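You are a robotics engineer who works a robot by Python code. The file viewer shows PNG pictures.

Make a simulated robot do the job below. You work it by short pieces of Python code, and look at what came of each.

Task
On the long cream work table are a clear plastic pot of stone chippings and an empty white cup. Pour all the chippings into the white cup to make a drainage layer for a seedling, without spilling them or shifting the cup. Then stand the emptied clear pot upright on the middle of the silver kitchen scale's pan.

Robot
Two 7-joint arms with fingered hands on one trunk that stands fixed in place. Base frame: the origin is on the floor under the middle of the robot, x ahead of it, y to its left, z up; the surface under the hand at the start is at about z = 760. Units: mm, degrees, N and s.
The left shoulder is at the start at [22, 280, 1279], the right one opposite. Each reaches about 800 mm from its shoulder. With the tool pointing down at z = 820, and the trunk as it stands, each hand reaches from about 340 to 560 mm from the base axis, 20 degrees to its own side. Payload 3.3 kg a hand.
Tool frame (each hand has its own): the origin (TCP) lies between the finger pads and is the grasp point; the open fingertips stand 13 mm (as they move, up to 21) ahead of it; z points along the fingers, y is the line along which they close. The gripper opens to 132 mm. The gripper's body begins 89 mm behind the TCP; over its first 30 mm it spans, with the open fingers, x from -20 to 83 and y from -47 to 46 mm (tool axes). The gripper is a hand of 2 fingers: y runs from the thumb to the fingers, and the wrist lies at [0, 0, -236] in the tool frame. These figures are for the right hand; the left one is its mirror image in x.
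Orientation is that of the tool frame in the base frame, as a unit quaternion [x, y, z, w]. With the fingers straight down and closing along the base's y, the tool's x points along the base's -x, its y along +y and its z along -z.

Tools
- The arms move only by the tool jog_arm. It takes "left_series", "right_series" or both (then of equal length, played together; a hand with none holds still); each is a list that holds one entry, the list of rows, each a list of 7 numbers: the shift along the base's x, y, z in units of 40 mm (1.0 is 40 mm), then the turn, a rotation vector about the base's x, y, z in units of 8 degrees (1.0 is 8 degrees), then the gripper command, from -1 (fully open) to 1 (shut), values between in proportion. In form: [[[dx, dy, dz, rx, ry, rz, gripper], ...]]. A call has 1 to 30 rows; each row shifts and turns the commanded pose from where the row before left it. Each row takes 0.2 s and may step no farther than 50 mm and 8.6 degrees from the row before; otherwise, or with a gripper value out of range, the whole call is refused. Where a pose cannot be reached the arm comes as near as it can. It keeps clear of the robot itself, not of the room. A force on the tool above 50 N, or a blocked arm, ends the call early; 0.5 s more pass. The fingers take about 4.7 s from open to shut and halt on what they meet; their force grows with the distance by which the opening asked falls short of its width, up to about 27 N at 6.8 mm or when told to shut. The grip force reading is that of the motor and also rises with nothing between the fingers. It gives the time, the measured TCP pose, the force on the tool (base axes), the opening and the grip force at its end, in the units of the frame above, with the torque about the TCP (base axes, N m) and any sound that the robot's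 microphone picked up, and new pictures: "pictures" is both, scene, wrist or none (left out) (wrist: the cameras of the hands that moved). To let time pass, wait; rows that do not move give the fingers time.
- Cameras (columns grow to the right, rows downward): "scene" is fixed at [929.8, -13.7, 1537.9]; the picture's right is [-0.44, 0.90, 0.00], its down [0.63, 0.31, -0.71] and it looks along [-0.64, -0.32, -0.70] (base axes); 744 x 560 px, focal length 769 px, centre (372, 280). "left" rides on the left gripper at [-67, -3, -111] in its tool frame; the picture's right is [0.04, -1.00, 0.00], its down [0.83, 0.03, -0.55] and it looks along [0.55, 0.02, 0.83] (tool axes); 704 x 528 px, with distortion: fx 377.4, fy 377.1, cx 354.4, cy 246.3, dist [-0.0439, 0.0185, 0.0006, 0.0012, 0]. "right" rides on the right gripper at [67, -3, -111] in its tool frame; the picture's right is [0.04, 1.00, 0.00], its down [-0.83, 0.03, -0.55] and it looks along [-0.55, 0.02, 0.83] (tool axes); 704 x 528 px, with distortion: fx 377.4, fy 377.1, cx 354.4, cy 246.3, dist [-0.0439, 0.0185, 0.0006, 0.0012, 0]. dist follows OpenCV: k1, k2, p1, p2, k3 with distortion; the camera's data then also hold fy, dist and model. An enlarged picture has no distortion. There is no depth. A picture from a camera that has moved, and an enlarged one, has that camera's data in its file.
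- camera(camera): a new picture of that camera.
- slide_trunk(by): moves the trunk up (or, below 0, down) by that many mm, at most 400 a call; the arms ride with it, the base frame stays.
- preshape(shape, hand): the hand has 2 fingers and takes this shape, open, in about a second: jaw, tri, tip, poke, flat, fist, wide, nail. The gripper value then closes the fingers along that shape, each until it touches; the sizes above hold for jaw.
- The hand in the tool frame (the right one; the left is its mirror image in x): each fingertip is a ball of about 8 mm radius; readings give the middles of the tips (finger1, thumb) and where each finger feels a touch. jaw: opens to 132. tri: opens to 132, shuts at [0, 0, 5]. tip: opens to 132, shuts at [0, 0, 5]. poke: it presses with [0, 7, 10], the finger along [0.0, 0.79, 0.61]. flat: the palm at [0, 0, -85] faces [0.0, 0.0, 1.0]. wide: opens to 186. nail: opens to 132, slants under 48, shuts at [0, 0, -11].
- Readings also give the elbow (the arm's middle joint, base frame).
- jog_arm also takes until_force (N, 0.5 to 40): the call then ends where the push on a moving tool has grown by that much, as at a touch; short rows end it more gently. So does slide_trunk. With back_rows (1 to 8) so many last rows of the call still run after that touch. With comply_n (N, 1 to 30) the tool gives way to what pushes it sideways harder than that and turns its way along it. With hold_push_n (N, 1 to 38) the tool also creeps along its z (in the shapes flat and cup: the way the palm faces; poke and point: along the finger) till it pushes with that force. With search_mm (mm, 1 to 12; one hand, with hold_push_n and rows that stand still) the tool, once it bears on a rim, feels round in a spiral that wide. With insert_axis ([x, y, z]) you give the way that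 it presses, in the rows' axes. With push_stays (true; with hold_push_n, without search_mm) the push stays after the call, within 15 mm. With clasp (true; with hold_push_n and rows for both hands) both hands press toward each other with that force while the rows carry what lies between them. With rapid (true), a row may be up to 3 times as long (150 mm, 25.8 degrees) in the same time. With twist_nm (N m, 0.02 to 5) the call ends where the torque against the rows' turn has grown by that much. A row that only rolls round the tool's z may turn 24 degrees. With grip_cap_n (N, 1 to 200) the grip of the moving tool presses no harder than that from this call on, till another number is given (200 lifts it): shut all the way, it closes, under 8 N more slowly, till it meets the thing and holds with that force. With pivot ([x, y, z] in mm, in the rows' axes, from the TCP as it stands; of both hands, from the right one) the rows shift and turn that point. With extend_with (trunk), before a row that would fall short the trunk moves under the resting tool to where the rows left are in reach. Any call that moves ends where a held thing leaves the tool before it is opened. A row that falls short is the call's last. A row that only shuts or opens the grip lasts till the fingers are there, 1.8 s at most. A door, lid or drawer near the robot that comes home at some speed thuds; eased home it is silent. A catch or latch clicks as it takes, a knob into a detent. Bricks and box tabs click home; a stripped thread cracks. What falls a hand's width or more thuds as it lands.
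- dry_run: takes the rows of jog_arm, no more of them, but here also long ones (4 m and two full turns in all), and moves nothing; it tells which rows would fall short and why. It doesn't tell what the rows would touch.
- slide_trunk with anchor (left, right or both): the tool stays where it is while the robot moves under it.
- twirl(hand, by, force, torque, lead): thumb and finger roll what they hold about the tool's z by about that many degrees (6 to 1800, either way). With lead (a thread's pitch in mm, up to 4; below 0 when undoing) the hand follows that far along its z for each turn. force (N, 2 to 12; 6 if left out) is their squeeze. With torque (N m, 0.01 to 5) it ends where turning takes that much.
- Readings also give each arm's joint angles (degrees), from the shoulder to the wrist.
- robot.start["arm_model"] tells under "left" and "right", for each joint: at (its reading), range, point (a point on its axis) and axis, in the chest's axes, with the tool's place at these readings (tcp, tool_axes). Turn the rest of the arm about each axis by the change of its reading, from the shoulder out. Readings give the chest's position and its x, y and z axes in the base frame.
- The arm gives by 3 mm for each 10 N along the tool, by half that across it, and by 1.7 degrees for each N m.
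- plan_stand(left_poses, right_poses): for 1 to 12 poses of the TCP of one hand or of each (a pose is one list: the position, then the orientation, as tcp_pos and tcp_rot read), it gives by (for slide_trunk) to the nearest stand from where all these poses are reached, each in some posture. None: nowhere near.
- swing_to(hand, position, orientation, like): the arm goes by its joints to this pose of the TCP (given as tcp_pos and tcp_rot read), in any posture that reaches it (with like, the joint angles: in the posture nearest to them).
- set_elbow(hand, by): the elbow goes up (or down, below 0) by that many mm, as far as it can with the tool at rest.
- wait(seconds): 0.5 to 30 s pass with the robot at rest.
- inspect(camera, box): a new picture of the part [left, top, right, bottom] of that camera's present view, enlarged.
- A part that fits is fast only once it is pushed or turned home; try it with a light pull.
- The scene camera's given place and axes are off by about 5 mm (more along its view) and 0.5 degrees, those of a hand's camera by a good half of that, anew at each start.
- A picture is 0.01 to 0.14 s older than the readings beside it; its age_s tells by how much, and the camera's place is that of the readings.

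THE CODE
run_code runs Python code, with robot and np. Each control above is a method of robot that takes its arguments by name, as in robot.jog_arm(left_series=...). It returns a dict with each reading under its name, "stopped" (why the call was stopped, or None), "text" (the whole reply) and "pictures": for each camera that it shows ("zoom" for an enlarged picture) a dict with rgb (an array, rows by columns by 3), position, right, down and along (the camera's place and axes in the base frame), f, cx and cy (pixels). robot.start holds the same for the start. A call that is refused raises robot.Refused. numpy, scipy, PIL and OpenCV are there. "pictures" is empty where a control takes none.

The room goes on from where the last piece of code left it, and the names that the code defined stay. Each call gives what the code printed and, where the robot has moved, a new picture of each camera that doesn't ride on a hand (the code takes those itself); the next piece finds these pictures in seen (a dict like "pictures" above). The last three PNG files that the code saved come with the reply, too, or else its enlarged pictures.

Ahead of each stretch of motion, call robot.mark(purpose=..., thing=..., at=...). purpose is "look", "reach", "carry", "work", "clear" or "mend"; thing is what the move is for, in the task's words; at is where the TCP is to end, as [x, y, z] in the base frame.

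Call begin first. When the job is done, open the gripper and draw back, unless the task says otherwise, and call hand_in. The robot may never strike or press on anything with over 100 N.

Request:
begin()

```text
The code runs in /workdir/runs/start0.
time: 0.0
left_tcp_pos: [280.6, -36.6, 1085.7]
left_tcp_rot: [-0.001, 1.0, 0.001, -0.001]
left_contact_force: [0.4, -0.1, 0.5]
left_ft_torque: [0.02, 0.03, 0.02]
left_gripper_width: 131.8
left_gripper_force: 0.1
left_shape: jaw
left_fingertips: [[1.1, 73.6, 5.3], [0.1, -74.7, 5.2]]
left_joint angles: [115.9, -16.2, -89.8, 87.6, -83.7, 24.5, -74.8]
left_elbow: [267.7, 169.9, 1396.1]
right_tcp_pos: [296.1, -351.3, 1099.3]
right_tcp_rot: [0.0, 1.0, -0.001, -0.001]
right_contact_force: [0.1, -0.1, 0.0]
right_ft_torque: [0.02, 0.0, -0.01]
right_gripper_width: 131.8
right_gripper_force: 0.0
right_shape: jaw
right_fingertips: [[0.1, 74.6, 5.1], [-0.2, -74.2, 5.1]]
right_joint angles: [-24.1, 134.5, 33.4, 129.6, -62.7, 29.6, 69.5]
right_elbow: [132.8, -477.0, 1465.1]
trunk travel left (down, up): [-560.0, 201.0]
chest position: [5.7, -2.7, 1278.0]
chest axes: [[0.9999, 0.0002, -0.0121], [-0.0002, 1.0, 0.0021], [0.0121, -0.002, 0.9999]]
at 0 s; pictures: scene
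```

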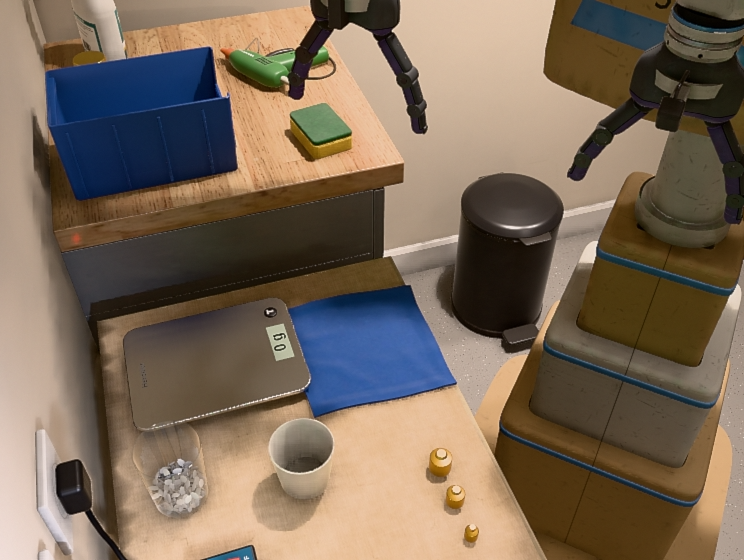

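```python
import numpy as np, json
from PIL import Image
print(robot.start.keys())
print(robot.start['arm_model'])
s=robot.camera(camera='scene')['pictures']['scene']
print({k:v for k,v in s.items() if k!='rgb'})
l=robot.camera(camera='left')['pictures']['left']
r=robot.camera(camera='right')['pictures']['right']
print({k:v for k,v in l.items() if k!='rgb'})
print({k:v for k,v in r.items() if k!='rgb'})
Image.fromarray(l['rgb']).save('l.png');Image.fromarray(r['rgb']).save('r.png')
z=robot.inspect(camera='scene',box=[110,380,350,560])['pictures']['zoom']
print({k:v for k,v in z.items() if k!='rgb'}, z['rgb'].shape)
Image.fromarray(z['rgb']).save('z.png')
```

```text
dict_keys(['stopped', 'text', 'time', 'left_tcp_pos', 'left_tcp_rot', 'left_contact_force', 'left_ft_torque', 'left_gripper_width', 'left_gripper_force', 'left_shape', 'left_fingertips', 'left_joint angles', 'left_elbow', 'right_tcp_pos', 'right_tcp_rot', 'right_contact_force', 'right_ft_torque', 'right_gripper_width', 'right_gripper_force', 'right_shape', 'right_fingertips', 'right_joint angles', 'right_elbow', 'trunk travel left (down, up)', 'chest position', 'chest axes', 'pictures', 'arm_model'])
{'left': {'at': [115.87, -16.18, -89.85, 87.59, -83.73, 24.49, -74.82], 'range': [[-66.0, 170.0], [-23.0, 147.0], [-147.0, 147.0], [2.0, 144.0], [-84.0, 84.0], [-115.0, 115.0], [-172.0, 172.0]], 'point': [[16.2, 216.8, 0.5], [16.2, 282.8, 0.3], [91.5, 258.6, 37.2], [260.3, 174.8, 120.0], [242.4, -24.3, 112.2], [271.6, -32.1, 48.2], [272.4, -32.3, -6.8]], 'axis': [[0.0, -1.0, 0.0021], [-0.4391, 0.0019, 0.8985], [-0.8629, 0.2777, -0.4223], [0.4384, -0.0044, -0.8988], [-0.8727, 0.2371, -0.4268], [0.2616, 0.9652, 0.0013], [-0.0135, 0.0023, 0.9999]], 'slides': [False, False, False, False, False, False, False], 'tcp':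 [274.8, -32.7, -188.1], 'tool_axes': [[-0.9999, -0.0002, -0.0135], [-0.0002, 1.0, -0.0023], [0.0135, -0.0023, -0.9999]]}, 'right': {'at': [-24.08, 134.46, 33.36, 129.6, -62.68, 29.63, 69.49], 'range': [[-66.0, 170.0], [-23.0, 147.0], [-147.0, 147.0], [2.0, 144.0], [-84.0, 84.0], [-115.0, 115.0], [-172.0, 172.0]], 'point': [[16.1, -211.5, 1.4], [16.1, -277.6, 1.5], [40.9, -339.8, 57.6], [124.9, -474.1, 188.9], [252.7, -334.0, 125.2], [286.3, -346.5, 64.2], [287.1, -346.7, 9.2]], 'axis': [[0.0, -1.0, 0.0021], [-0.9142, 0.0009, 0.4053], [0.2839, -0.7124, 0.6418], [-0.261, 0.5867, 0.7666], [0.8069, -0.3034, 0.5069], [0.351, 0.9364, 0.0016], [0.0141, -0.0035, -0.9999]], 'slides': [False, False, False, False, False, False, False], 'tcp': [289.7, -347.4, -172.1], 'tool_axes': [[-0.9999, 0.0006, -0.0141], [0.0007, 1.0, -0.0035], [0.0141, -0.0035, -0.9999]]}}
{'position': array([ 929.8,  -13.7, 1537.9]), 'right': array([-0.4437,  0.8962,  0.    ]), 'down': array([ 0.6294,  0.3116, -0.7119]), 'along': array([-0.638 , -0.3158, -0.7023]), 'f': 769.3, 'cx': 372.0, 'cy': 280.0, 'age_s': 0.038}
{'position': array([ 348.6,  -39.6, 1196.4]), 'right': array([-0.0409, -0.9992, -0.0012]), 'down': array([-0.8312,  0.0333,  0.555 ]), 'along': array([-0.5545,  0.0237, -0.8318]), 'f': 377.4, 'cx': 354.4, 'cy': 246.3, 'fy': 377.1, 'dist': array([-0.0439,  0.0185,  0.0006,  0.0012,  0.    ]), 'model': 'radial', 'age_s': 0.039}
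{'position': array([ 231.4, -354.8, 1209.9]), 'right': array([-3.990e-02,  9.992e-01,  6.000e-04]), 'down': array([0.8331, 0.033 , 0.5521]), 'along': array([ 0.5516,  0.0225, -0.8338]), 'f': 377.4, 'cx': 354.4, 'cy': 246.3, 'fy': 377.1, 'dist': array([-0.0439,  0.0185,  0.0006,  0.0012,  0.    ]), 'model': 'radial', 'age_s': 0.05}
{'position': array([ 929.8,  -13.7, 1537.9]), 'right': array([-0.4437,  0.8962,  0.    ]), 'down': array([ 0.6294,  0.3116, -0.7119]), 'along': array([-0.638 , -0.3158, -0.7023]), 'f': 2384.8, 'cx': 812.2, 'cy': -308.0, 'age_s': 0.038} (560, 744, 3)
at 0 s; pictures: l.png, r.png, z.png
```

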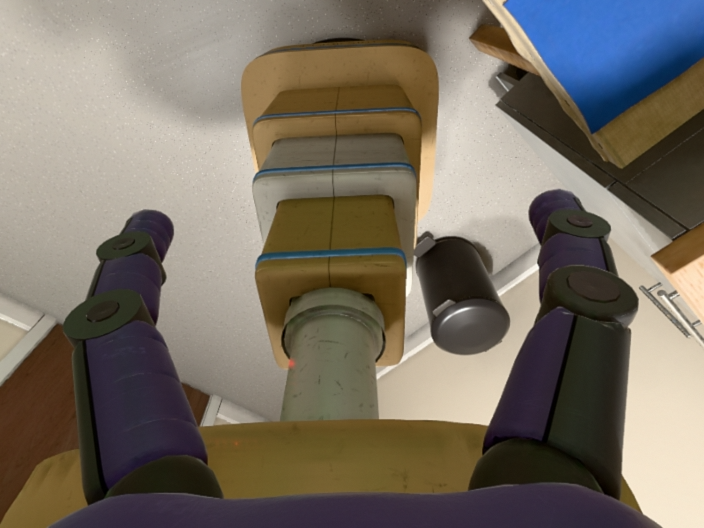

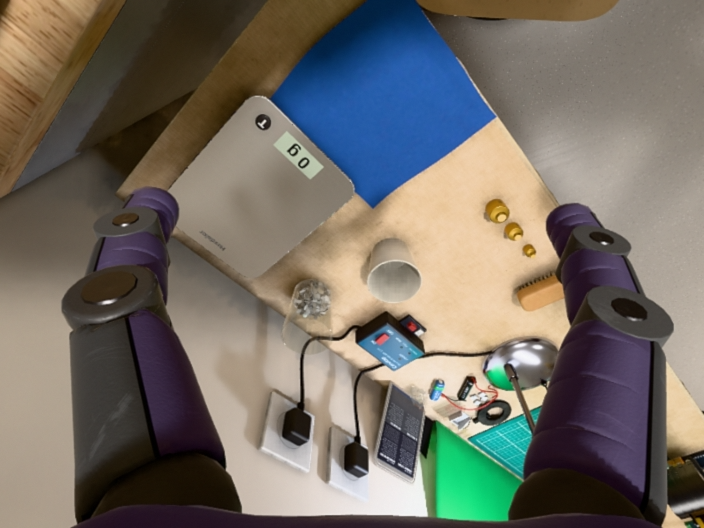

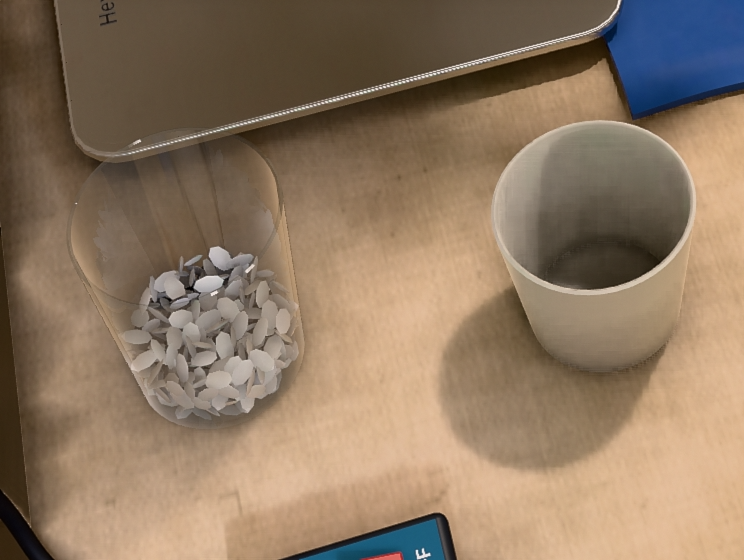

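```python
def zoom(cam,box,name=None):
    z=robot.inspect(camera=cam,box=box)['pictures']['zoom']
    if name: Image.fromarray(z['rgb']).save(name)
    return z
zs1=z
zr1=zoom('right',[265,230,445,365],'a.png')
zs2=zoom('scene',[110,410,270,530],'b.png')
zs3=zoom('scene',[230,400,390,520],'c.png')
for q in (zr1,zs2,zs3): print({k:v for k,v in q.items() if k!='rgb'}, q['rgb'].shape)
```

```text
{'position': array([ 231.4, -354.8, 1209.9]), 'right': array([-3.990e-02,  9.992e-01,  6.000e-04]), 'down': array([0.8331, 0.033 , 0.5521]), 'along': array([ 0.5516,  0.0225, -0.8338]), 'f': 1456.7, 'cx': 350.1, 'cy': 63.1, 'age_s': 0.05} (525, 704, 3)
{'position': array([ 929.8,  -13.7, 1537.9]), 'right': array([-0.4437,  0.8962,  0.    ]), 'down': array([ 0.6294,  0.3116, -0.7119]), 'along': array([-0.638 , -0.3158, -0.7023]), 'f': 3577.2, 'cx': 1218.3, 'cy': -603.5, 'age_s': 0.038} (560, 744, 3)
{'position': array([ 929.8,  -13.7, 1537.9]), 'right': array([-0.4437,  0.8962,  0.    ]), 'down': array([ 0.6294,  0.3116, -0.7119]), 'along': array([-0.638 , -0.3158, -0.7023]), 'f': 3577.2, 'cx': 660.3, 'cy': -557.0, 'age_s': 0.038} (560, 744, 3)
at 0 s; pictures: a.png, b.png, c.png
```

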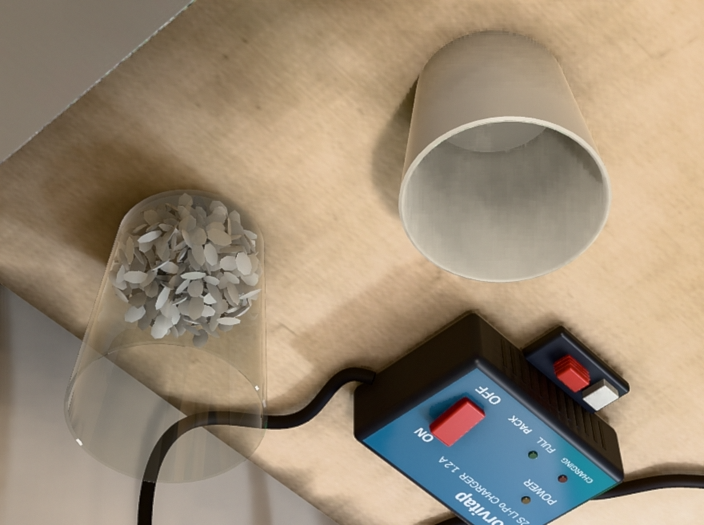

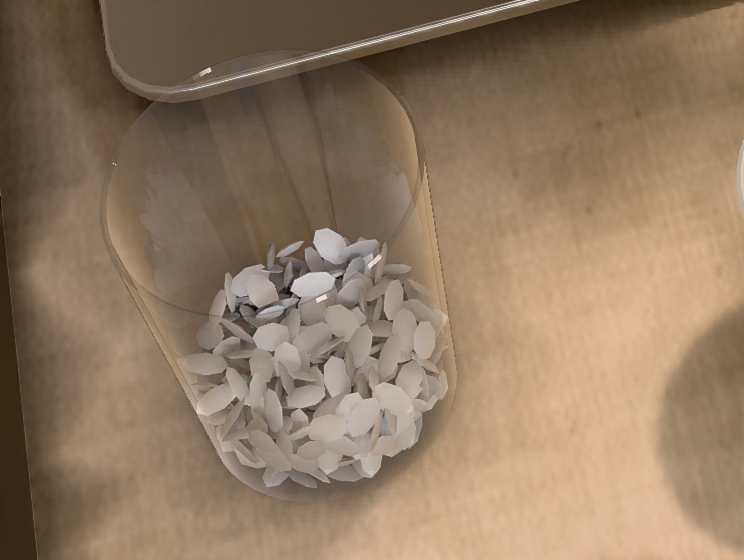

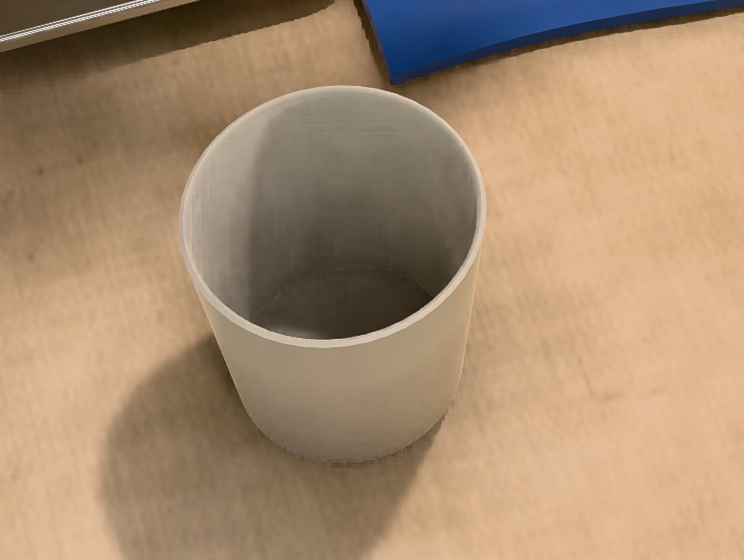

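```python
from scipy.optimize import least_squares
from scipy.spatial.transform import Rotation as R
import cv2
def ray(c,u,v):
    if 'dist' in c:
        K=np.array([[c['f'],0,c['cx']],[0,c['fy'],c['cy']],[0,0,1]])
        x,y=cv2.undistortPoints(np.array([[[u,v]]],float),K,np.array(c['dist']))[0,0]
    else: x,y=(u-c['cx'])/c['f'],(v-c['cy'])/c['f']
    d=c['along']+x*c['right']+y*c['down']; return np.array(c['position']),d/np.linalg.norm(d)
def atz(c,u,v,z):
    o,d=ray(c,u,v); return o+d*(z-o[2])/d[2]
def proj(c,P):
    P=np.atleast_2d(P)-c['position']
    X=np.stack([P@c['right'],P@c['down'],P@c['along']],1)
    if 'dist' in c:
        K=np.array([[c['f'],0,c['cx']],[0,c['fy'],c['cy']],[0,0,1]])
        return cv2.projectPoints(X,np.zeros(3),np.zeros(3),K,np.array(c['dist']))[0][:,0]
    return np.stack([c['cx']+c['f']*X[:,0]/X[:,2],c['cy']+c['f']*X[:,1]/X[:,2]],1)
def tri(*obs):
    A=np.zeros((3,3));b=np.zeros(3);rs=[]
    for c,u,v in obs:
        o,d=ray(c,u,v);M=np.eye(3)-np.outer(d,d);A+=M;b+=M@o;rs.append((o,M))
    p=np.linalg.solve(A,b);return p.round(1),[round(np.linalg.norm(M@(p-o)),1) for o,M in rs]
def fitc(obs,x0,z=None):
    def f(x):
        zz=x[2] if z is None else z
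        return [np.linalg.norm(atz(c,u,v,zz)[:2]-x[:2])-x[3] for c,pts in obs for u,v in pts]+[0 if z is None else x[2]-z]
    o=least_squares(f,x0);return o.x.round(1),np.abs(o.fun).max().round(2)
cup_s=[(340,86),(180,225),(486,205),(325,347),(225,128),(440,118),(220,310),(440,298)]
cup_r=[(505,117),(399,203),(610,200),(505,282),(430,146),(580,141),(430,258),(580,256)]
print('cup rim',fitc([(zs3,cup_s),(zr1,cup_r)],[500,-280,840,35]))
pot_s=[(290,50),(101,205),(425,165),(235,316),(150,104),(385,83),(135,283),(375,262)]
pot_r=[(65,405),(268,415),(170,484),(165,339),(95,361),(95,460),(243,458),(240,366)]
print('pot rim',fitc([(zs2,pot_s),(zr1,pot_r)],[550,-400,860,35]))
print('cloth corner',tri((s,315,417),(r,373,207)), tri((s,456,382),(r,496,118)))
zs4=zoom('scene',[105,280,325,445],'a.png')
zr2=zoom('right',[135,85,405,290],'b.png')
zr3=zoom('right',[240,290,560,528],'c.png')
```

```text
cup rim (array([ 543. , -289.9,  822.5,   35.7]), np.float64(1.36))
pot rim (array([ 622.8, -404.6,  848.1,   35.6]), np.float64(1.31))
cloth corner (array([ 466. , -320.5,  758.3]), [np.float64(0.4), np.float64(0.4)]) (array([ 341.5, -185.1,  761.4]), [np.float64(1.0), np.float64(1.0)])
at 0 s; pictures: a.png, b.png, c.png
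```

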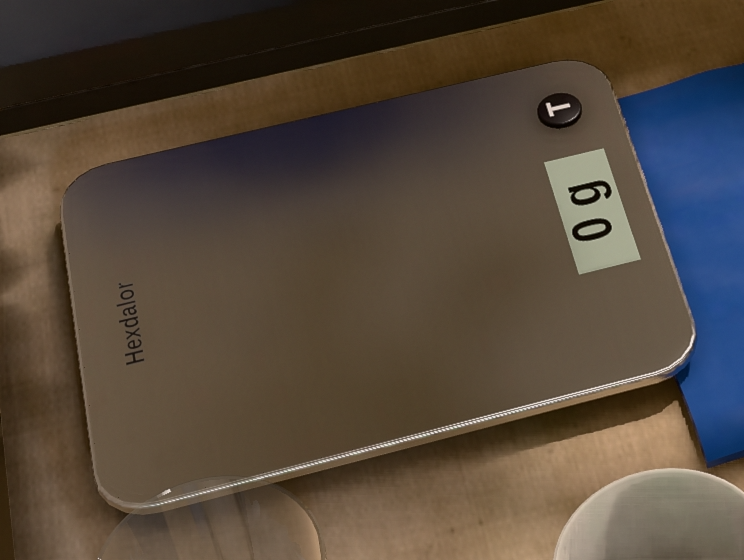

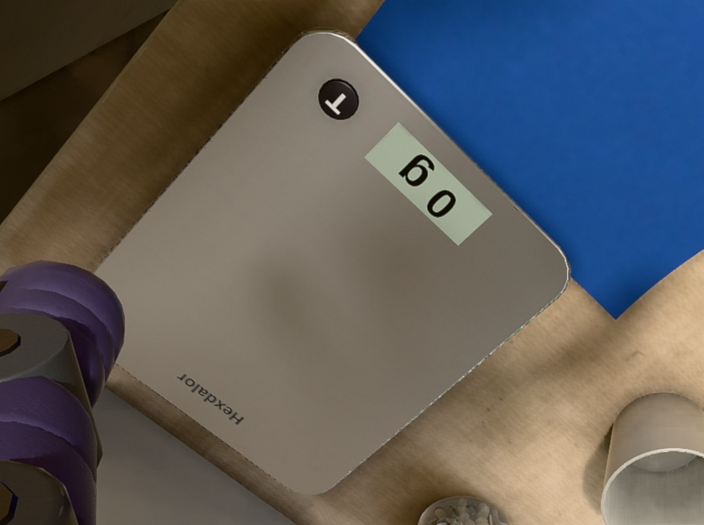

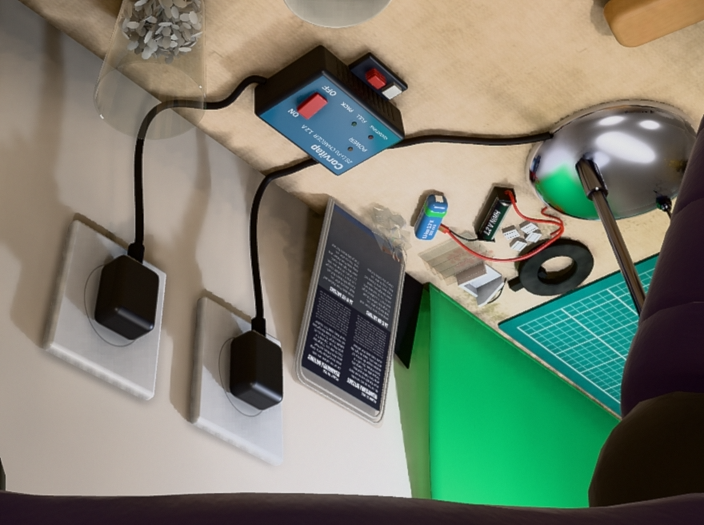

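```python
print('T btn',tri((zs4,559,109),(zr2,338,101)))
for a,b in [((544,162),(365,157)),((604,149),(398,123)),((641,260),(492,213)),((579,274),(459,245))]:
    print('disp',tri((zs4,*a),(zr2,*b)))
print('H',tri((zs4,135,360),(zr2,237,419)),'r',tri((zs4,126,284),(zr2,181,376)))
print('weights',tri((s,441,453),(r,503,215)),tri((s,456,489),(r,518,235)),tri((s,472,527),(r,532,253)))
print('charger corner',tri((zs1,444,516),(zr1,475,358)))
print('plug',tri((s,68,485),(r,295,432)))
print('plate',tri((s,38,430),(r,260,447)),tri((s,37,508),(r,273,389)))
def topview(c,z,x0=150,x1=950,y0=-800,y1=100):
    xs=np.arange(x1,x0,-1.);ys=np.arange(y1,y0,-1.)
    X,Y=np.meshgrid(xs,ys,indexing='ij')
    P=np.stack([X.ravel(),Y.ravel(),np.full(X.size,z)],1)
    uv=proj(c,P).astype(np.float32)
    im=cv2.remap(c['rgb'],uv[:,0].reshape(X.shape),uv[:,1].reshape(X.shape),cv2.INTER_LINEAR)
    for x in range(200,x1,100): cv2.line(im,(0,x1-x),(im.shape[1],x1-x),(255,255,0),1);cv2.putText(im,str(x),(2,x1-x-2),0,.45,(255,0,0))
    for y in range(-700,y1,100): cv2.line(im,(y1-y,0),(y1-y,im.shape[0]),(255,255,0),1);cv2.putText(im,str(y),(y1-y+2,12),0,.45,(255,0,0))
    return im
Image.fromarray(topview(s,756)).save('a.png');Image.fromarray(topview(r,756)).save('b.png')
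zr4=zoom('right',[430,180,704,528],'c.png')
```

```text
T btn (array([ 353.5, -453.5,  775.4]), [np.float64(0.8), np.float64(0.8)])
disp (array([ 379.4, -444. ,  774.1]), [np.float64(0.3), np.float64(0.3)])
disp (array([ 362.8, -427.2,  773.7]), [np.float64(0.9), np.float64(0.9)])
disp (array([ 405. , -384.9,  773.2]), [np.float64(0.3), np.float64(0.3)])
disp (array([ 422. , -401.5,  774.4]), [np.float64(0.1), np.float64(0.1)])
H (array([ 529.5, -526. ,  775.4]), [np.float64(0.4), np.float64(0.4)]) r (array([ 502.5, -551.5,  775.7]), [np.float64(0.5), np.float64(0.5)])
weights (array([ 458.8, -156. ,  783.1]), [np.float64(2.9), np.float64(2.9)]) (array([ 491. , -124.8,  777.9]), [np.float64(2.5), np.float64(2.5)]) (array([522.8, -93.4, 772.8]), [np.float64(2.3), np.float64(2.3)])
charger corner (array([ 651.1, -287.8,  787.3]), [np.float64(0.2), np.float64(0.2)])
plug (array([ 727.1, -416.5,  925. ]), [np.float64(0.4), np.float64(0.4)])
plate (array([ 707.5, -456.2,  958.1]), [np.float64(1.2), np.float64(1.2)]) (array([ 736.5, -464.8,  855.3]), [np.float64(6.4), np.float64(6.4)])
at 0 s; pictures: a.png, b.png, c.png
```

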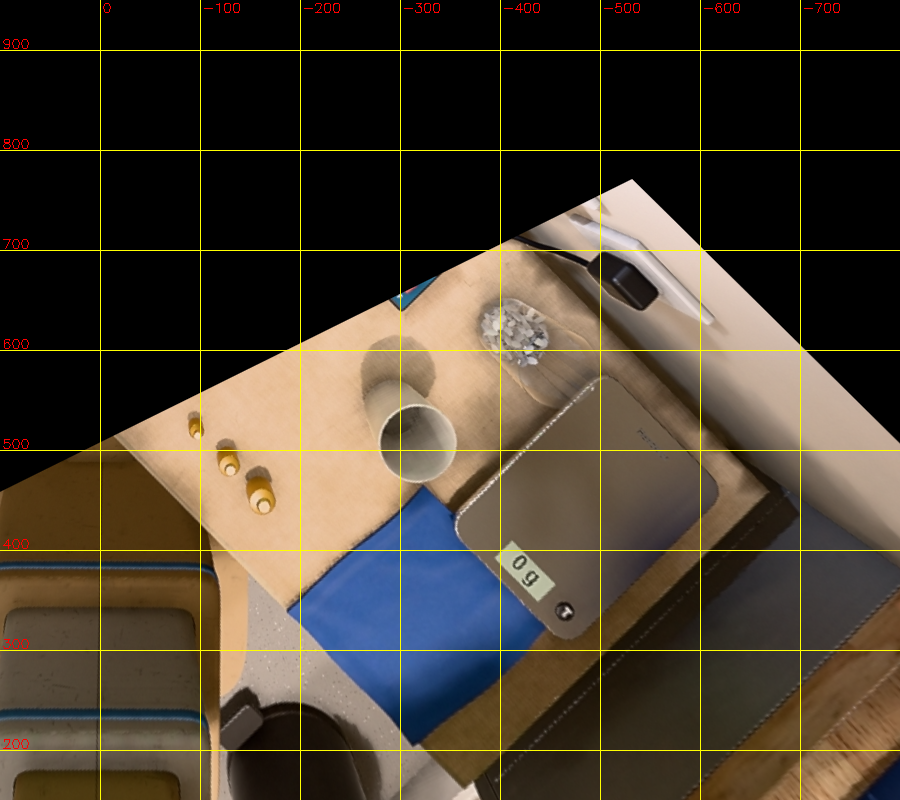

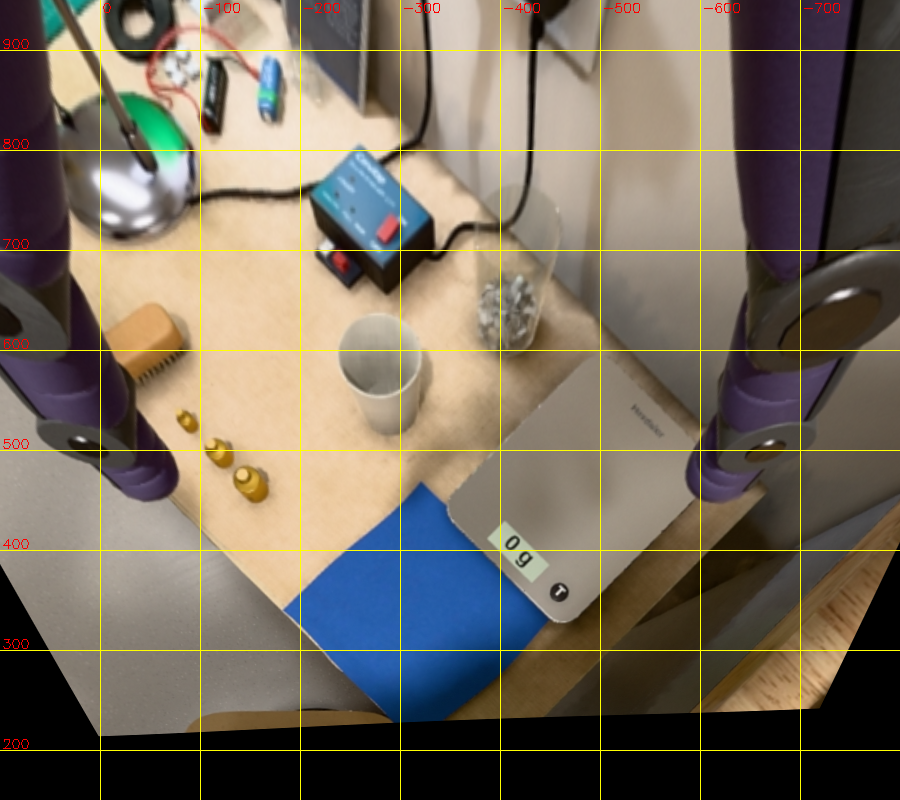

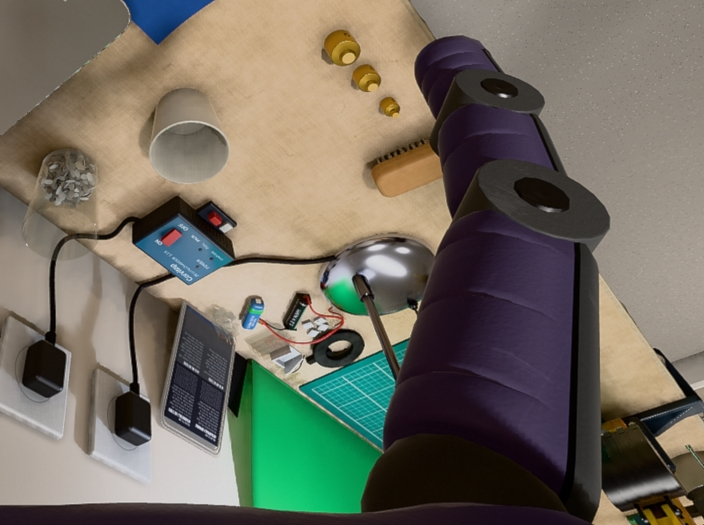

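```python
AM=robot.start['arm_model']['right']
q0=np.array(AM['at']);rng=np.array(AM['range']);PT=np.array(AM['point']);AX=np.array(AM['axis'])
TA=np.array(AM['tool_axes']).T
CH=np.array(robot.start['chest position']);CA=np.array(robot.start['chest axes']).T
def fk(q,dz=0,full=False):
    Rm=np.eye(3);t=np.zeros(3);pts=[]
    for i in range(7):
        pts.append(Rm@PT[i]+t)
        Ri=R.from_rotvec(AX[i]/np.linalg.norm(AX[i])*np.radians(q[i]-q0[i])).as_matrix()
        t=t+Rm@(PT[i]-Ri@PT[i]);Rm=Rm@Ri
    o=CH+[0,0,dz]
    p=CA@(Rm@AM['tcp']+t)+o;M=CA@Rm@TA
    if full: return p,M,np.array(pts)@CA.T+o
    return p,M
print(fk(q0,full=True))
print(np.linalg.norm(PT[3]-PT[1]),np.linalg.norm(PT[5]-PT[3]),np.linalg.norm(PT[4]-PT[3]),np.linalg.norm(PT[5]-PT[4]))
# bases
for zt in (748,752,756,760):
    print(zt,'pot base',fitc([(zs2,[(320,502),(260,492),(225,462),(400,478),(445,425),(456,385)]),(zr1,[(185,189),(150,196),(125,218),(225,197),(255,220)])],[620,-400,zt,28],zt),
      'cup base',fitc([(zs3,[(345,463),(290,452),(255,422),(410,447),(445,415)]),(zr1,[(490,30),(450,40),(425,62),(530,38),(555,58)])],[540,-290,zt,28],zt))
print('bench corner',[atz(s,403,163,z).round() for z in (860,900,940,980)])
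print('bench edge s',[atz(s,57,231,z).round() for z in (860,900,940,980)])
print('bench edge r',[(atz(r,100,0,z).round(),atz(r,0,160,z).round()) for z in (860,900,940,980)])
print('bench corner l',tri((s,403,163),(l,652,257)), 'table corner',tri((s,391,257),(l,622,167)))
Image.fromarray(cv2.resize(topview(zs4,775,300,620,-640,-320),None,fx=2,fy=2)).save('a.png')
Image.fromarray(cv2.resize(topview(zr2,775,300,620,-640,-320),None,fx=2,fy=2)).save('b.png')
zoom('scene',[520,0,744,240],'c.png');
```

```text
(array([ 293.3581 , -349.69786, 1101.6823 ]), array([[-9.99970740e-01,  4.57580000e-04,  2.00050000e-03],
       [ 4.28220000e-04,  1.00000714e+00, -1.49738000e-03],
       [-1.99854000e-03, -1.40812000e-03, -9.99977970e-01]]), array([[  21.85763, -214.19958, 1278.7609 ],
       [  21.87206, -280.29978, 1278.72208],
       [  47.36083, -342.60702, 1334.38577],
       [ 132.96802, -477.15282, 1464.37421],
       [ 259.95645, -336.89986, 1399.42841],
       [ 292.81749, -349.27114, 1338.0017 ],
       [ 292.95195, -349.36098, 1282.9971 ]]))
292.52085395745723 240.58638781111455 200.04634463043809 70.75457582375857
748 pot base (array([ 624.2, -404.9,  748. ,   26.2]), np.float64(2.59)) cup base (array([ 543. , -289.8,  748. ,   24.6]), np.float64(2.92))
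752 pot base (array([ 623.7, -404.5,  752. ,   27.6]), np.float64(1.53)) cup base (array([ 542.8, -289.8,  752. ,   26.2]), np.float64(1.76))
756 pot base (array([ 623.1, -404.3,  756. ,   29.2]), np.float64(0.86)) cup base (array([ 542.7, -289.9,  756. ,   28. ]), np.float64(0.73))
760 pot base (array([ 622.6, -404.1,  760. ,   31. ]), np.float64(1.83)) cup base (array([ 542.5, -289.9,  760. ,   29.8]), np.float64(0.67))
bench corner [array([  72., -387.,  860.]), array([ 123., -365.,  900.]), array([ 173., -343.,  940.]), array([ 224., -321.,  980.])]
bench edge s [array([ 418., -739.,  860.]), array([ 448., -696.,  900.]), array([ 478., -653.,  940.]), array([ 508., -610.,  980.])]
bench edge r [(array([ 237., -556.,  860.]), array([ 374., -700.,  860.])), (array([ 236., -533.,  900.]), array([ 358., -661.,  900.])), (array([ 236., -510.,  940.]), array([ 342., -621.,  940.])), (array([ 235., -487.,  980.]), array([ 325., -582.,  980.]))]
bench corner l (array([  82.2, -378.7,  855.4]), [np.float64(11.7), np.float64(11.7)]) table corner (array([ 162.2, -362.8,  756.8]), [np.float64(1.7), np.float64(1.7)])
at 0 s; pictures: a.png, b.png, c.png
```

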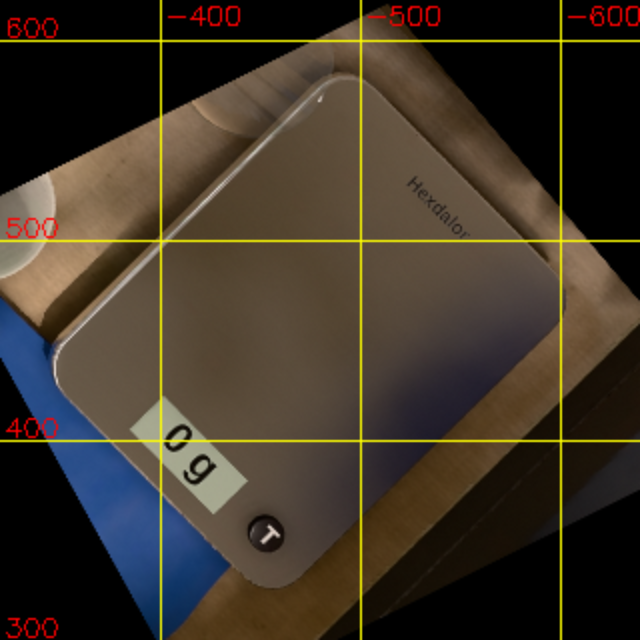

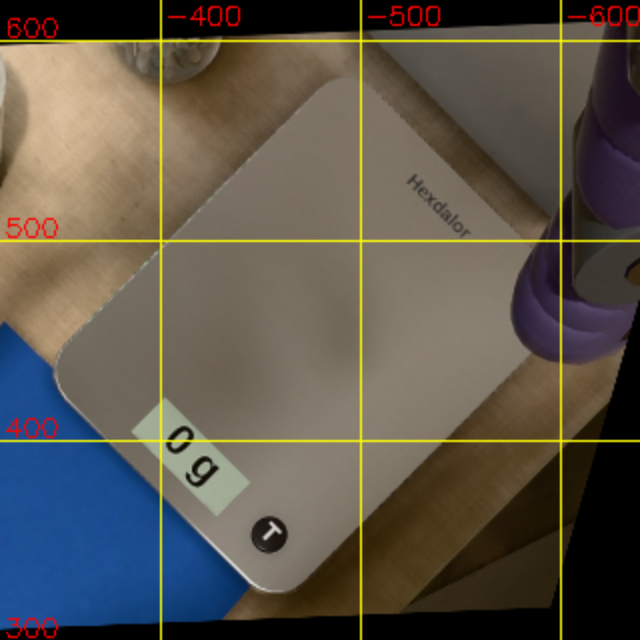

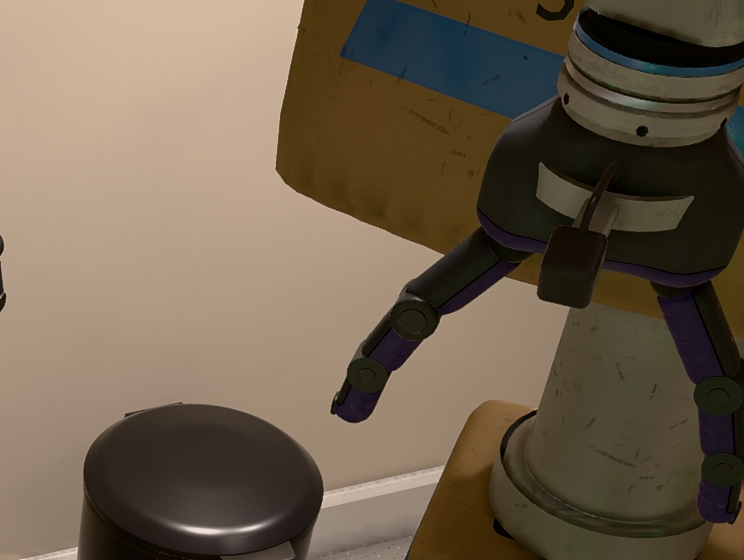

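```python
POT=np.array([623,-404.4,757.]);CUP=np.array([542.8,-289.9,822.5]);PAN=np.array([454.5,-475,775.])
def rodr(a,th):
    K=np.array([[0,-a[2],a[1]],[a[2],0,-a[0]],[-a[1],a[0],0]]);return np.eye(3)+np.sin(th)*K+(1-np.cos(th))*K@K
AXn=AX/np.linalg.norm(AX,axis=1)[:,None]
def fkj(q,dz=0):
    Rm=np.eye(3);t=np.zeros(3);pts=[];ax=[]
    for i in range(7):
        pts.append(Rm@PT[i]+t);ax.append(Rm@AXn[i])
        Ri=rodr(AXn[i],np.radians(q[i]-q0[i]))
        t=t+Rm@(PT[i]-Ri@PT[i]);Rm=Rm@Ri
    o=CH+[0,0,dz]
    p=CA@(Rm@AM['tcp']+t)+o;M=CA@Rm@TA;pts=np.array(pts)@CA.T+o;ax=np.array(ax)@CA.T
    J=np.vstack([np.cross(ax,p-pts).T/300,ax.T])
    return p,M,pts,J
def ik(p,M,q,dz=0,it=60,null=0.):
    q=np.array(q,float);mid=rng.mean(1);hw=(rng[:,1]-rng[:,0])/2
    for k in range(it):
        pp,MM,pts,J=fkj(q,dz)
        e=np.r_[(p-pp)/300,R.from_matrix(M@MM.T).as_rotvec()]
        if np.linalg.norm(e)<1e-3 and (null==0 or k>it//2): break
        Ji=J.T@np.linalg.inv(J@J.T+1e-3*np.eye(6))
        dq=Ji@e
        if null and k<=it//2: dq+=(np.eye(7)-np.linalg.pinv(J)@J)@(-null*((q-mid)/hw)**3)
        dq=dq/max(1,np.abs(dq).max()/0.3)
        q=np.clip(q+np.degrees(dq),rng[:,0],rng[:,1])
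    return q,np.linalg.norm(e),pts
def ori(psi,phi,up=1):
    a,b=np.radians([psi,phi])
    z=np.array([np.cos(b)*np.cos(a),np.cos(b)*np.sin(a),-np.sin(b)]);x=up*np.array([np.sin(b)*np.cos(a),np.sin(b)*np.sin(a),np.cos(b)])
    return np.stack([x,np.cross(z,x),z],1)
np.set_printoptions(suppress=True,linewidth=170,precision=2)
rs=np.random.default_rng(0)
for dz in (0,-100,-200,-280):
  for phi in (20,35):
    sols=[]
    for k in range(14):
        q,e,pts=ik(POT+[0,0,45],ori(0,phi),rs.uniform(rng[:,0],rng[:,1]),dz,120,0.3)
        if e<2e-3 and not any(np.abs(q-s_).max()<15 for s_ in sols):
            sols.append(q);print(dz,phi,q.round(),pts[3].round())
```

```text
0 20 [ 48.   8. 139.  12. -11. -34. -43.] [ 217. -339. 1069.]
0 20 [ 37.  15. -10.  16.  -7.  20. 105.] [ 212. -351. 1068.]
0 35 [ 34.   6.  32.  38. -17. -21.  68.] [ 200. -326. 1051.]
0 35 [  59.   30. -123.   39.   13.  -11. -153.] [ 240. -404. 1129.]
0 35 [ 32.  12.  14.  38. -17. -16.  86.] [ 194. -345. 1051.]
0 35 [ 40.  -2.  60.  38. -15. -28.  38.] [ 217. -297. 1061.]
-100 20 [ 21.   9.  18.  66. -21. -18.  91.] [ 146. -335.  920.]
-100 20 [ 42. -14.  79.  64. -33. -40.  35.] [ 218. -237.  967.]
-100 20 [ 35. -10.  62.  64. -33. -33.  50.] [ 196. -254.  945.]
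-100 20 [  66.   43. -124.   65.   30.  -26. -167.] [ 224. -461. 1069.]
-100 35 [ 27.   9.  19.  69. -23. -42.  93.] [ 172. -335.  934.]
-100 35 [  75.   46. -118.   71.    1.  -22. -162.] [ 231. -472. 1108.]
-100 35 [ 48. -17.  70.  71.  -2. -52.  21.] [ 239. -220.  993.]
-100 35 [ 51.  48. -73.  70.  -9. -23. 172.] [ 195. -477. 1049.]
-100 35 [ 31.  -2.  36.  70. -19. -47.  70.] [ 189. -287.  939.]
-200 20 [ 22.   9.  21.  86. -27. -37. 100.] [ 152. -337.  823.]
-200 35 [ 33.   4.  28.  84. -30. -62.  92.] [ 199. -313.  848.]
-200 35 [  84.   55. -105.   85.  -18.  -25. -163.] [ 208. -504. 1051.]
-200 35 [ 58. -21.  63.  84.  27. -64.   2.] [ 264. -198.  937.]
-280 20 [ 31.   5.  29.  94. -38. -53. 102.] [ 189. -319.  762.]
-280 20 [  86.   63. -106.   97.   -1.  -33. -172.] [ 179. -526.  978.]
-280 20 [ -66.  130.   27.   96.   12.  -34. -151.] [ 214. -494. 1055.]
-280 20 [ -60.  141.   10.   96.   20.  -36. -139.] [ 236. -459. 1086.]
-280 35 [ -55.  141.   20.   92.   -7.  -17. -131.] [ 228. -456. 1109.]
-280 35 [ 43.  -2.  34.  91. -26. -78.  82.] [ 237. -286.  800.]
-280 35 [  92.   58.  -96.   90.  -35.  -25. -160.] [ 200. -512. 1000.]
-280 35 [ 83. -21.  78.  85.  61. -54. -42.] [ 302. -201.  967.]
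at 0 s; pictures: none, as the robot has not moved
```

```python
PHI=20;PSI=10;GH=40
Mg=ori(PSI,PHI);Pg=POT+[0,0,GH]+3*Mg[:,2]
hd=np.array([np.cos(np.radians(PSI)),np.sin(np.radians(PSI)),0])
Ppre=Pg-135*hd+[0,0,85]
DZ=-100
qpre,e,pts=ik(Ppre,Mg,[15,25,0,80,-20,-20,100],DZ,120,0.2);print(Ppre,qpre,e,pts[3])
for t in np.linspace(0,1,11):
    p,M,pts,J=fkj(q0+(qpre-q0)*t,0);print(round(t,1),p.round(),'z',M[:,2].round(2),'elb',pts[3].round(),'wr',pts[5].round())
q,e,pts=ik(Pg,Mg,qpre,DZ);print('grasp',q.round(),e,pts[3].round())
H=91;RR=35.6;RB=29.5
def pourpose(T,back,h,gam=-3,beta=74,potT=None):
    # returns tcp pos, tool matrix, pot base centre, pot axis
    k=np.array([np.cos(np.radians(gam)),np.sin(np.radians(gam)),0]);d=np.array([-k[1],k[0],0])
    Rt=R.from_rotvec(-k*np.radians(T)).as_matrix()
    M0=ori(gam+90-beta,PHI)
    L=CUP-back*d+[0,0,h]
    base=L-Rt@(RR*d+[0,0,H])
    bt=Mg.T@(POT-Pg) if potT is None else potT
    M=Rt@M0
    return base-M@bt,M,base,Rt
for T,back,h in [(30,30,70),(60,18,35),(80,12,16),(90,10,10),(100,9,6),(115,8,4),(135,6,4),(145,6,4)]:
    p,M,base,Rt=pourpose(T,back,h);q,e,pts=ik(p,M,q,DZ);print(T,p.round(),q.round(),round(e,4),pts[3].round(),pts[5].round())
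for psi in (0,-15,-25):
    M=ori(psi,PHI);q2,e,pts=ik(PAN+[0,0,GH],M,qpre,DZ);print('place',psi,q2.round(),round(e,4),pts[3].round(),pts[5].round())
```

```text
[ 492.83 -427.35  880.97] [ -2.92  24.2   28.96 103.86 -47.56 -20.81 124.09] 1.8263767157696567e-08 [  31.07 -412.19  917.78]
0.0 [ 293. -350. 1102.] z [ 0. -0. -1.] elb [ 133. -477. 1464.] wr [ 293. -349. 1338.]
0.1 [ 329. -348. 1106.] z [ 0.16  0.16 -0.97] elb [ 110. -515. 1430.] wr [ 292. -385. 1337.]
0.2 [ 363. -353. 1114.] z [ 0.31  0.28 -0.91] elb [  88. -544. 1388.] wr [ 289. -420. 1328.]
0.3 [ 393. -365. 1122.] z [ 0.46  0.37 -0.81] elb [  67. -563. 1340.] wr [ 284. -452. 1313.]
0.4 [ 419. -384. 1126.] z [ 0.6   0.41 -0.69] elb [  50. -571. 1288.] wr [ 278. -480. 1289.]
0.5 [ 440. -406. 1123.] z [ 0.71  0.4  -0.58] elb [  36. -569. 1235.] wr [ 272. -501. 1259.]
0.6 [ 457. -427. 1111.] z [ 0.8   0.37 -0.47] elb [  26. -556. 1182.] wr [ 267. -514. 1223.]
0.7 [ 469. -444. 1090.] z [ 0.86  0.31 -0.39] elb [  21. -533. 1131.] wr [ 265. -518. 1184.]
0.8 [ 478. -453. 1060.] z [ 0.9   0.25 -0.35] elb [  21. -500. 1086.] wr [ 265. -512. 1142.]
0.9 [ 486. -448. 1022.] z [ 0.92  0.2  -0.33] elb [  24. -460. 1048.] wr [ 268. -494. 1100.]
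1.0 [ 493. -427.  981.] z [ 0.93  0.16 -0.34] elb [  31. -412. 1018.] wr [ 274. -466. 1062.]
grasp [ 25.  20.  11.  55. -31.  -8.  98.] 0.00041970145891101165 [ 160. -383.  942.]
30 [ 541. -376.  865.] [  4.  21.   6. 105. -21. -40.  88.] 0.0006 [  66. -389.  911.] [ 327. -378.  966.]
60 [ 541. -370.  862.] [  6.  22. -17. 105.  22. -46.  42.] 0.0002 [  75. -382.  910.] [ 330. -320.  955.]
80 [ 542. -359.  864.] [ 11.  20. -32. 100.  49. -41.  13.] 0.0004 [  97. -364.  909.] [ 332. -279.  938.]
90 [ 542. -352.  867.] [ 13.  18. -37.  97.  57. -37.   1.] 0.0003 [ 107. -352.  908.] [ 333. -260.  929.]
100 [ 543. -344.  872.] [ 15.  15. -42.  92.  64. -32.  -9.] 0.0002 [ 115. -340.  908.] [ 334. -243.  918.]
115 [ 543. -330.  880.] [ 18.  12. -47.  86.  70. -25. -21.] 0.0006 [ 126. -323.  909.] [ 335. -220.  901.]
135 [ 545. -308.  888.] [ 20.   9. -53.  74.  75. -15. -33.] 0.0009 [ 137. -301.  911.] [ 337. -197.  874.]
145 [ 545. -297.  889.] [ 22.   7. -56.  67.  77. -10. -37.] 0.0 [ 142. -291.  912.] [ 337. -190.  858.]
place 0 [-11.  17.  33.  98. -36. -15. 112.] 0.0 [  -9. -378.  905.] [ 232. -475.  896.]
place -15 [-10.   3.  29. 106. -17. -26. 100.] 0.0007 [  -5. -310.  889.] [ 240. -418.  896.]
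place -25 [ -7.  -6.  25. 107.   0. -28.  88.] 0.0 [  10. -264.  887.] [ 253. -381.  896.]
at 0 s; pictures: none, as the robot has not moved
```

```python
PHI=25;PSI=7;GH=40;DZ=-50
Mg=ori(PSI,PHI);Pg=POT+[0,0,GH]+3*Mg[:,2]
hd=np.array([np.cos(np.radians(PSI)),np.sin(np.radians(PSI)),0])
Ppre=Pg-125*hd+[0,0,85]
qpre,e,pts=ik(Ppre,Mg,[5,14,22,90,-35,-20,110],DZ);print(Ppre,qpre,e,pts[3])
for t in np.linspace(0,1,6):
    p,M,pts,J=fkj(q0+(qpre-q0)*t,0);print(round(t,1),p.round(),'z',M[:,2].round(2),'elb',pts[3].round(),'wr',pts[5].round())
q,e,pts=ik(Pg,Mg,qpre,DZ);print('grasp',q.round(),e,pts[3].round())
def cupdist(P):
    r_=np.linalg.norm(P[:,:2]-CUP[:2],axis=1);X=np.stack([r_,P[:,2]],1)
    a=np.array([27.7,757]);b=np.array([34.9,821.7]);t=np.clip((X-a)@(b-a)/((b-a)@(b-a)),0,1)
    return np.linalg.norm(X-a-t[:,None]*(b-a),axis=1)-0.8
th=np.linspace(0,2*np.pi,90)
potpts=np.vstack([np.stack([(RB+(RR-RB)*h/H)*np.cos(th),(RB+(RR-RB)*h/H)*np.sin(th),0*th+h],1) for h in np.linspace(0,H,46)])
fing=np.vstack([np.linspace([0,sg*42,13],[0,sg*48,-40],12) for sg in (1,-1)]+[np.linspace([0,sg*48,-40],[0,sg*36,-95],12) for sg in (1,-1)])
def clear(p,M,base,Rt):
    return round(cupdist(potpts@Rt.T+base).min(),1), round(cupdist(fing@M.T+p).min()-12,1), round(cupdist((M@[67,0,-111]+p)[None]).min()-25,1), round(base[2]-757)
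for T,back,h in [(15,45,75),(30,32,65),(45,24,52),(60,18,35),(70,14,24),(80,12,16),(90,10,10),(100,9,6),(115,8,3),(135,6,2),(145,6,2)]:
    p,M,base,Rt=pourpose(T,back,h,gam=5,beta=72);q,e,pts=ik(p,M,q,DZ);print(T,p.round(),q.round(),round(e,4),pts[3].round(),pts[5].round(),[float(c) for c in clear(p,M,base,Rt)])
for psi in (0,-15,-25):
    M=ori(psi,PHI);q2,e,pts=ik(PAN+[0,0,GH],M,qpre,DZ);print('place',psi,q2.round(),round(e,4),pts[3].round(),pts[5].round())
```

```text
[ 501.63 -419.3   880.73] [ -1.01  19.21  25.3   98.59 -42.19 -26.36 116.26] 0.00031762549995702086 [  40.29 -387.53  957.19]
0.0 [ 293. -350. 1102.] z [ 0. -0. -1.] elb [ 133. -477. 1464.] wr [ 293. -349. 1338.]
0.2 [ 372. -356. 1117.] z [ 0.35  0.29 -0.89] elb [  86. -546. 1383.] wr [ 291. -426. 1327.]
0.4 [ 434. -398. 1127.] z [ 0.65  0.39 -0.65] elb [  47. -572. 1278.] wr [ 281. -489. 1282.]
0.6 [ 471. -450. 1102.] z [ 0.84  0.31 -0.44] elb [  26. -550. 1167.] wr [ 272. -523. 1206.]
0.8 [ 490. -471. 1029.] z [ 0.92  0.17 -0.36] elb [  25. -486. 1070.] wr [ 274. -510. 1115.]
1.0 [ 502. -419.  931.] z [ 0.9   0.11 -0.42] elb [  40. -388. 1007.] wr [ 289. -445. 1031.]
grasp [ 28.  17.  11.  43. -26.  -7.  92.] 4.499955419705416e-05 [ 176. -370.  997.]
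15 [ 553. -381.  856.] [ 12.  24.  12.  82. -43. -23.  98.] 0.0 [ 100. -406.  976.] [ 354. -437.  970.] [33.3, 11.4, 135.9, 62.0]
30 [ 553. -378.  860.] [  9.  23.   6.  90. -30. -32.  86.] 0.0 [  88. -399.  970.] [ 351. -403.  979.] [33.5, 8.8, 125.1, 69.0]
45 [ 553. -375.  862.] [  7.  23.  -3.  95. -13. -39.  68.] 0.0 [  80. -392.  965.] [ 348. -369.  980.] [31.8, 11.4, 111.3, 78.0]
60 [ 552. -370.  861.] [  7.  23. -15.  96.  10. -40.  47.] 0.0 [  80. -385.  962.] [ 345. -335.  969.] [23.9, 13.5, 91.4, 86.0]
70 [ 552. -364.  861.] [  9.  22. -23.  94.  25. -38.  33.] 0.0003 [  86. -378.  960.] [ 343. -311.  958.] [17.2, 13.4, 77.3, 92.0]
80 [ 551. -359.  864.] [ 10.  20. -31.  91.  38. -35.  21.] 0.0004 [  94. -367.  959.] [ 341. -290.  946.] [13.5, 14.2, 65.5, 101.0]
90 [ 551. -352.  867.] [ 12.  18. -36.  87.  48. -31.  10.] 0.0004 [ 102. -354.  957.] [ 339. -270.  934.] [11.7, 14.2, 55.8, 111.0]
100 [ 550. -344.  872.] [ 14.  16. -41.  82.  55. -25.   1.] 0.0003 [ 110. -340.  956.] [ 338. -252.  920.] [12.0, 14.6, 48.3, 122.0]
115 [ 549. -330.  879.] [ 17.  12. -47.  72.  64. -17.  -9.] 0.0008 [ 121. -319.  956.] [ 336. -230.  897.] [15.4, 16.5, 41.2, 139.0]
135 [ 547. -308.  886.] [ 20.   5. -52.  55.  71.  -4. -17.] 0.0 [ 136. -284.  960.] [ 334. -209.  862.] [13.1, 21.3, 38.3, 157.0]
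145 [ 546. -297.  887.] [ 22.   0. -53.  42.  74.   4. -18.] 0.0008 [ 146. -260.  965.] [ 333. -204.  844.] [11.6, 23.9, 38.2, 162.0]
place 0 [ -9.  17.  30.  90. -35. -15. 108.] 0.0 [   1. -378.  954.] [ 240. -475.  915.]
place -15 [ -9.   4.  27.  98. -15. -25.  99.] 0.0003 [   1. -316.  939.] [ 248. -420.  915.]
place -25 [ -6.  -3.  23.  99.   2. -26.  90.] 0.0003 [  13. -277.  936.] [ 260. -385.  915.]
at 0 s; pictures: none, as the robot has not moved
```

```python
def st(o):
    global P,Mc,Q,last
    last=o;P=np.array(o['right_tcp_pos']);Mc=R.from_quat(o['right_tcp_rot']).as_matrix();Q=np.array(o['right_joint angles'])
    print('stopped',o['stopped'],'t',o['time'],'P',P,'z',Mc[:,2].round(3),'y',Mc[:,1].round(3))
    print(' F',o['right_contact_force'],'T',o['right_ft_torque'],'w',o['right_gripper_width'],'gf',o['right_gripper_force'],'tips',o['right_fingertips'])
    print(' Q',Q,'elb',o['right_elbow'],'chest',o.get('chest position'))
robot.mark(purpose='reach',thing='clear plastic pot of stone chippings',at=Pg.round(1).tolist())
o=robot.swing_to(hand='right',position=(Ppre-[0,0,DZ]).tolist(),orientation=R.from_matrix(Mg).as_quat().tolist(),like=qpre.tolist());st(o)
if o['stopped'] is None:
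    o=robot.slide_trunk(by=DZ);st(o)
print(o['text'])
r2=robot.camera(camera='right')['pictures']['right'];Image.fromarray(r2['rgb']).save('r.png')
```

```text
stopped None t 4.2 P [ 501.6 -420.1  931.5] z [ 0.9   0.11 -0.42] y [ 0.12 -0.99  0.  ]
 F [0.4, 0.2, -0.9] T [-0.02, 0.0, -0.03] w 131.8 gf 0.1 tips [[0.1, 74.6, 5.1], [-0.2, -74.2, 5.1]]
 Q [ -1.5  18.9  25.6 100.1 -42.5 -27.2 116.7] elb [39.0, -386.4, 1005.3] chest [5.3, -2.7, 1277.5]
stopped None t 5.4 P [ 501.1 -420.6  880.9] z [ 0.9   0.11 -0.42] y [ 0.12 -0.99  0.  ]
 F [-0.5, -0.6, -0.3] T [0.01, -0.03, 0.02] w 131.8 gf 0.1 tips [[0.1, 74.6, 5.1], [-0.2, -74.2, 5.1]]
 Q [ -0.5  17.   27.9 100.3 -44.6 -28.  115.3] elb [38.7, -378.2, 954.4] chest [6.9, -3.2, 1227.5]
time: 5.4
left_tcp_pos: [281.0, -37.0, 1035.6]
left_tcp_rot: [-0.001, 1.0, 0.002, -0.001]
left_contact_force: [-0.5, 0.3, 0.3]
left_ft_torque: [0.01, -0.01, 0.01]
left_gripper_width: 131.8
left_gripper_force: 0.0
left_shape: jaw
left_fingertips: [[1.1, 73.6, 5.3], [0.1, -74.7, 5.2]]
left_joint angles: [116.4, -16.1, -89.7, 87.9, -83.8, 24.6, -74.5]
left_elbow: [269.4, 171.0, 1346.4]
right_tcp_pos: [501.1, -420.6, 880.9]
right_tcp_rot: [0.842, 0.051, 0.536, -0.031]
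right_contact_force: [-0.5, -0.6, -0.3]
right_ft_torque: [0.01, -0.03, 0.02]
right_gripper_width: 131.8
right_gripper_force: 0.1
right_shape: jaw
right_fingertips: [[0.1, 74.6, 5.1], [-0.2, -74.2, 5.1]]
right_joint angles: [-0.5, 17.0, 27.9, 100.3, -44.6, -28.0, 115.3]
right_elbow: [38.7, -378.2, 954.4]
trunk travel left (down, up): [-510.0, 251.0]
chest position: [6.9, -3.2, 1227.5]
chest axes: [[0.9998, 0.0, -0.0202], [0.0, 1.0, 0.002], [0.0202, -0.002, 0.9998]]
at 5 s; pictures: scene, r.png
```

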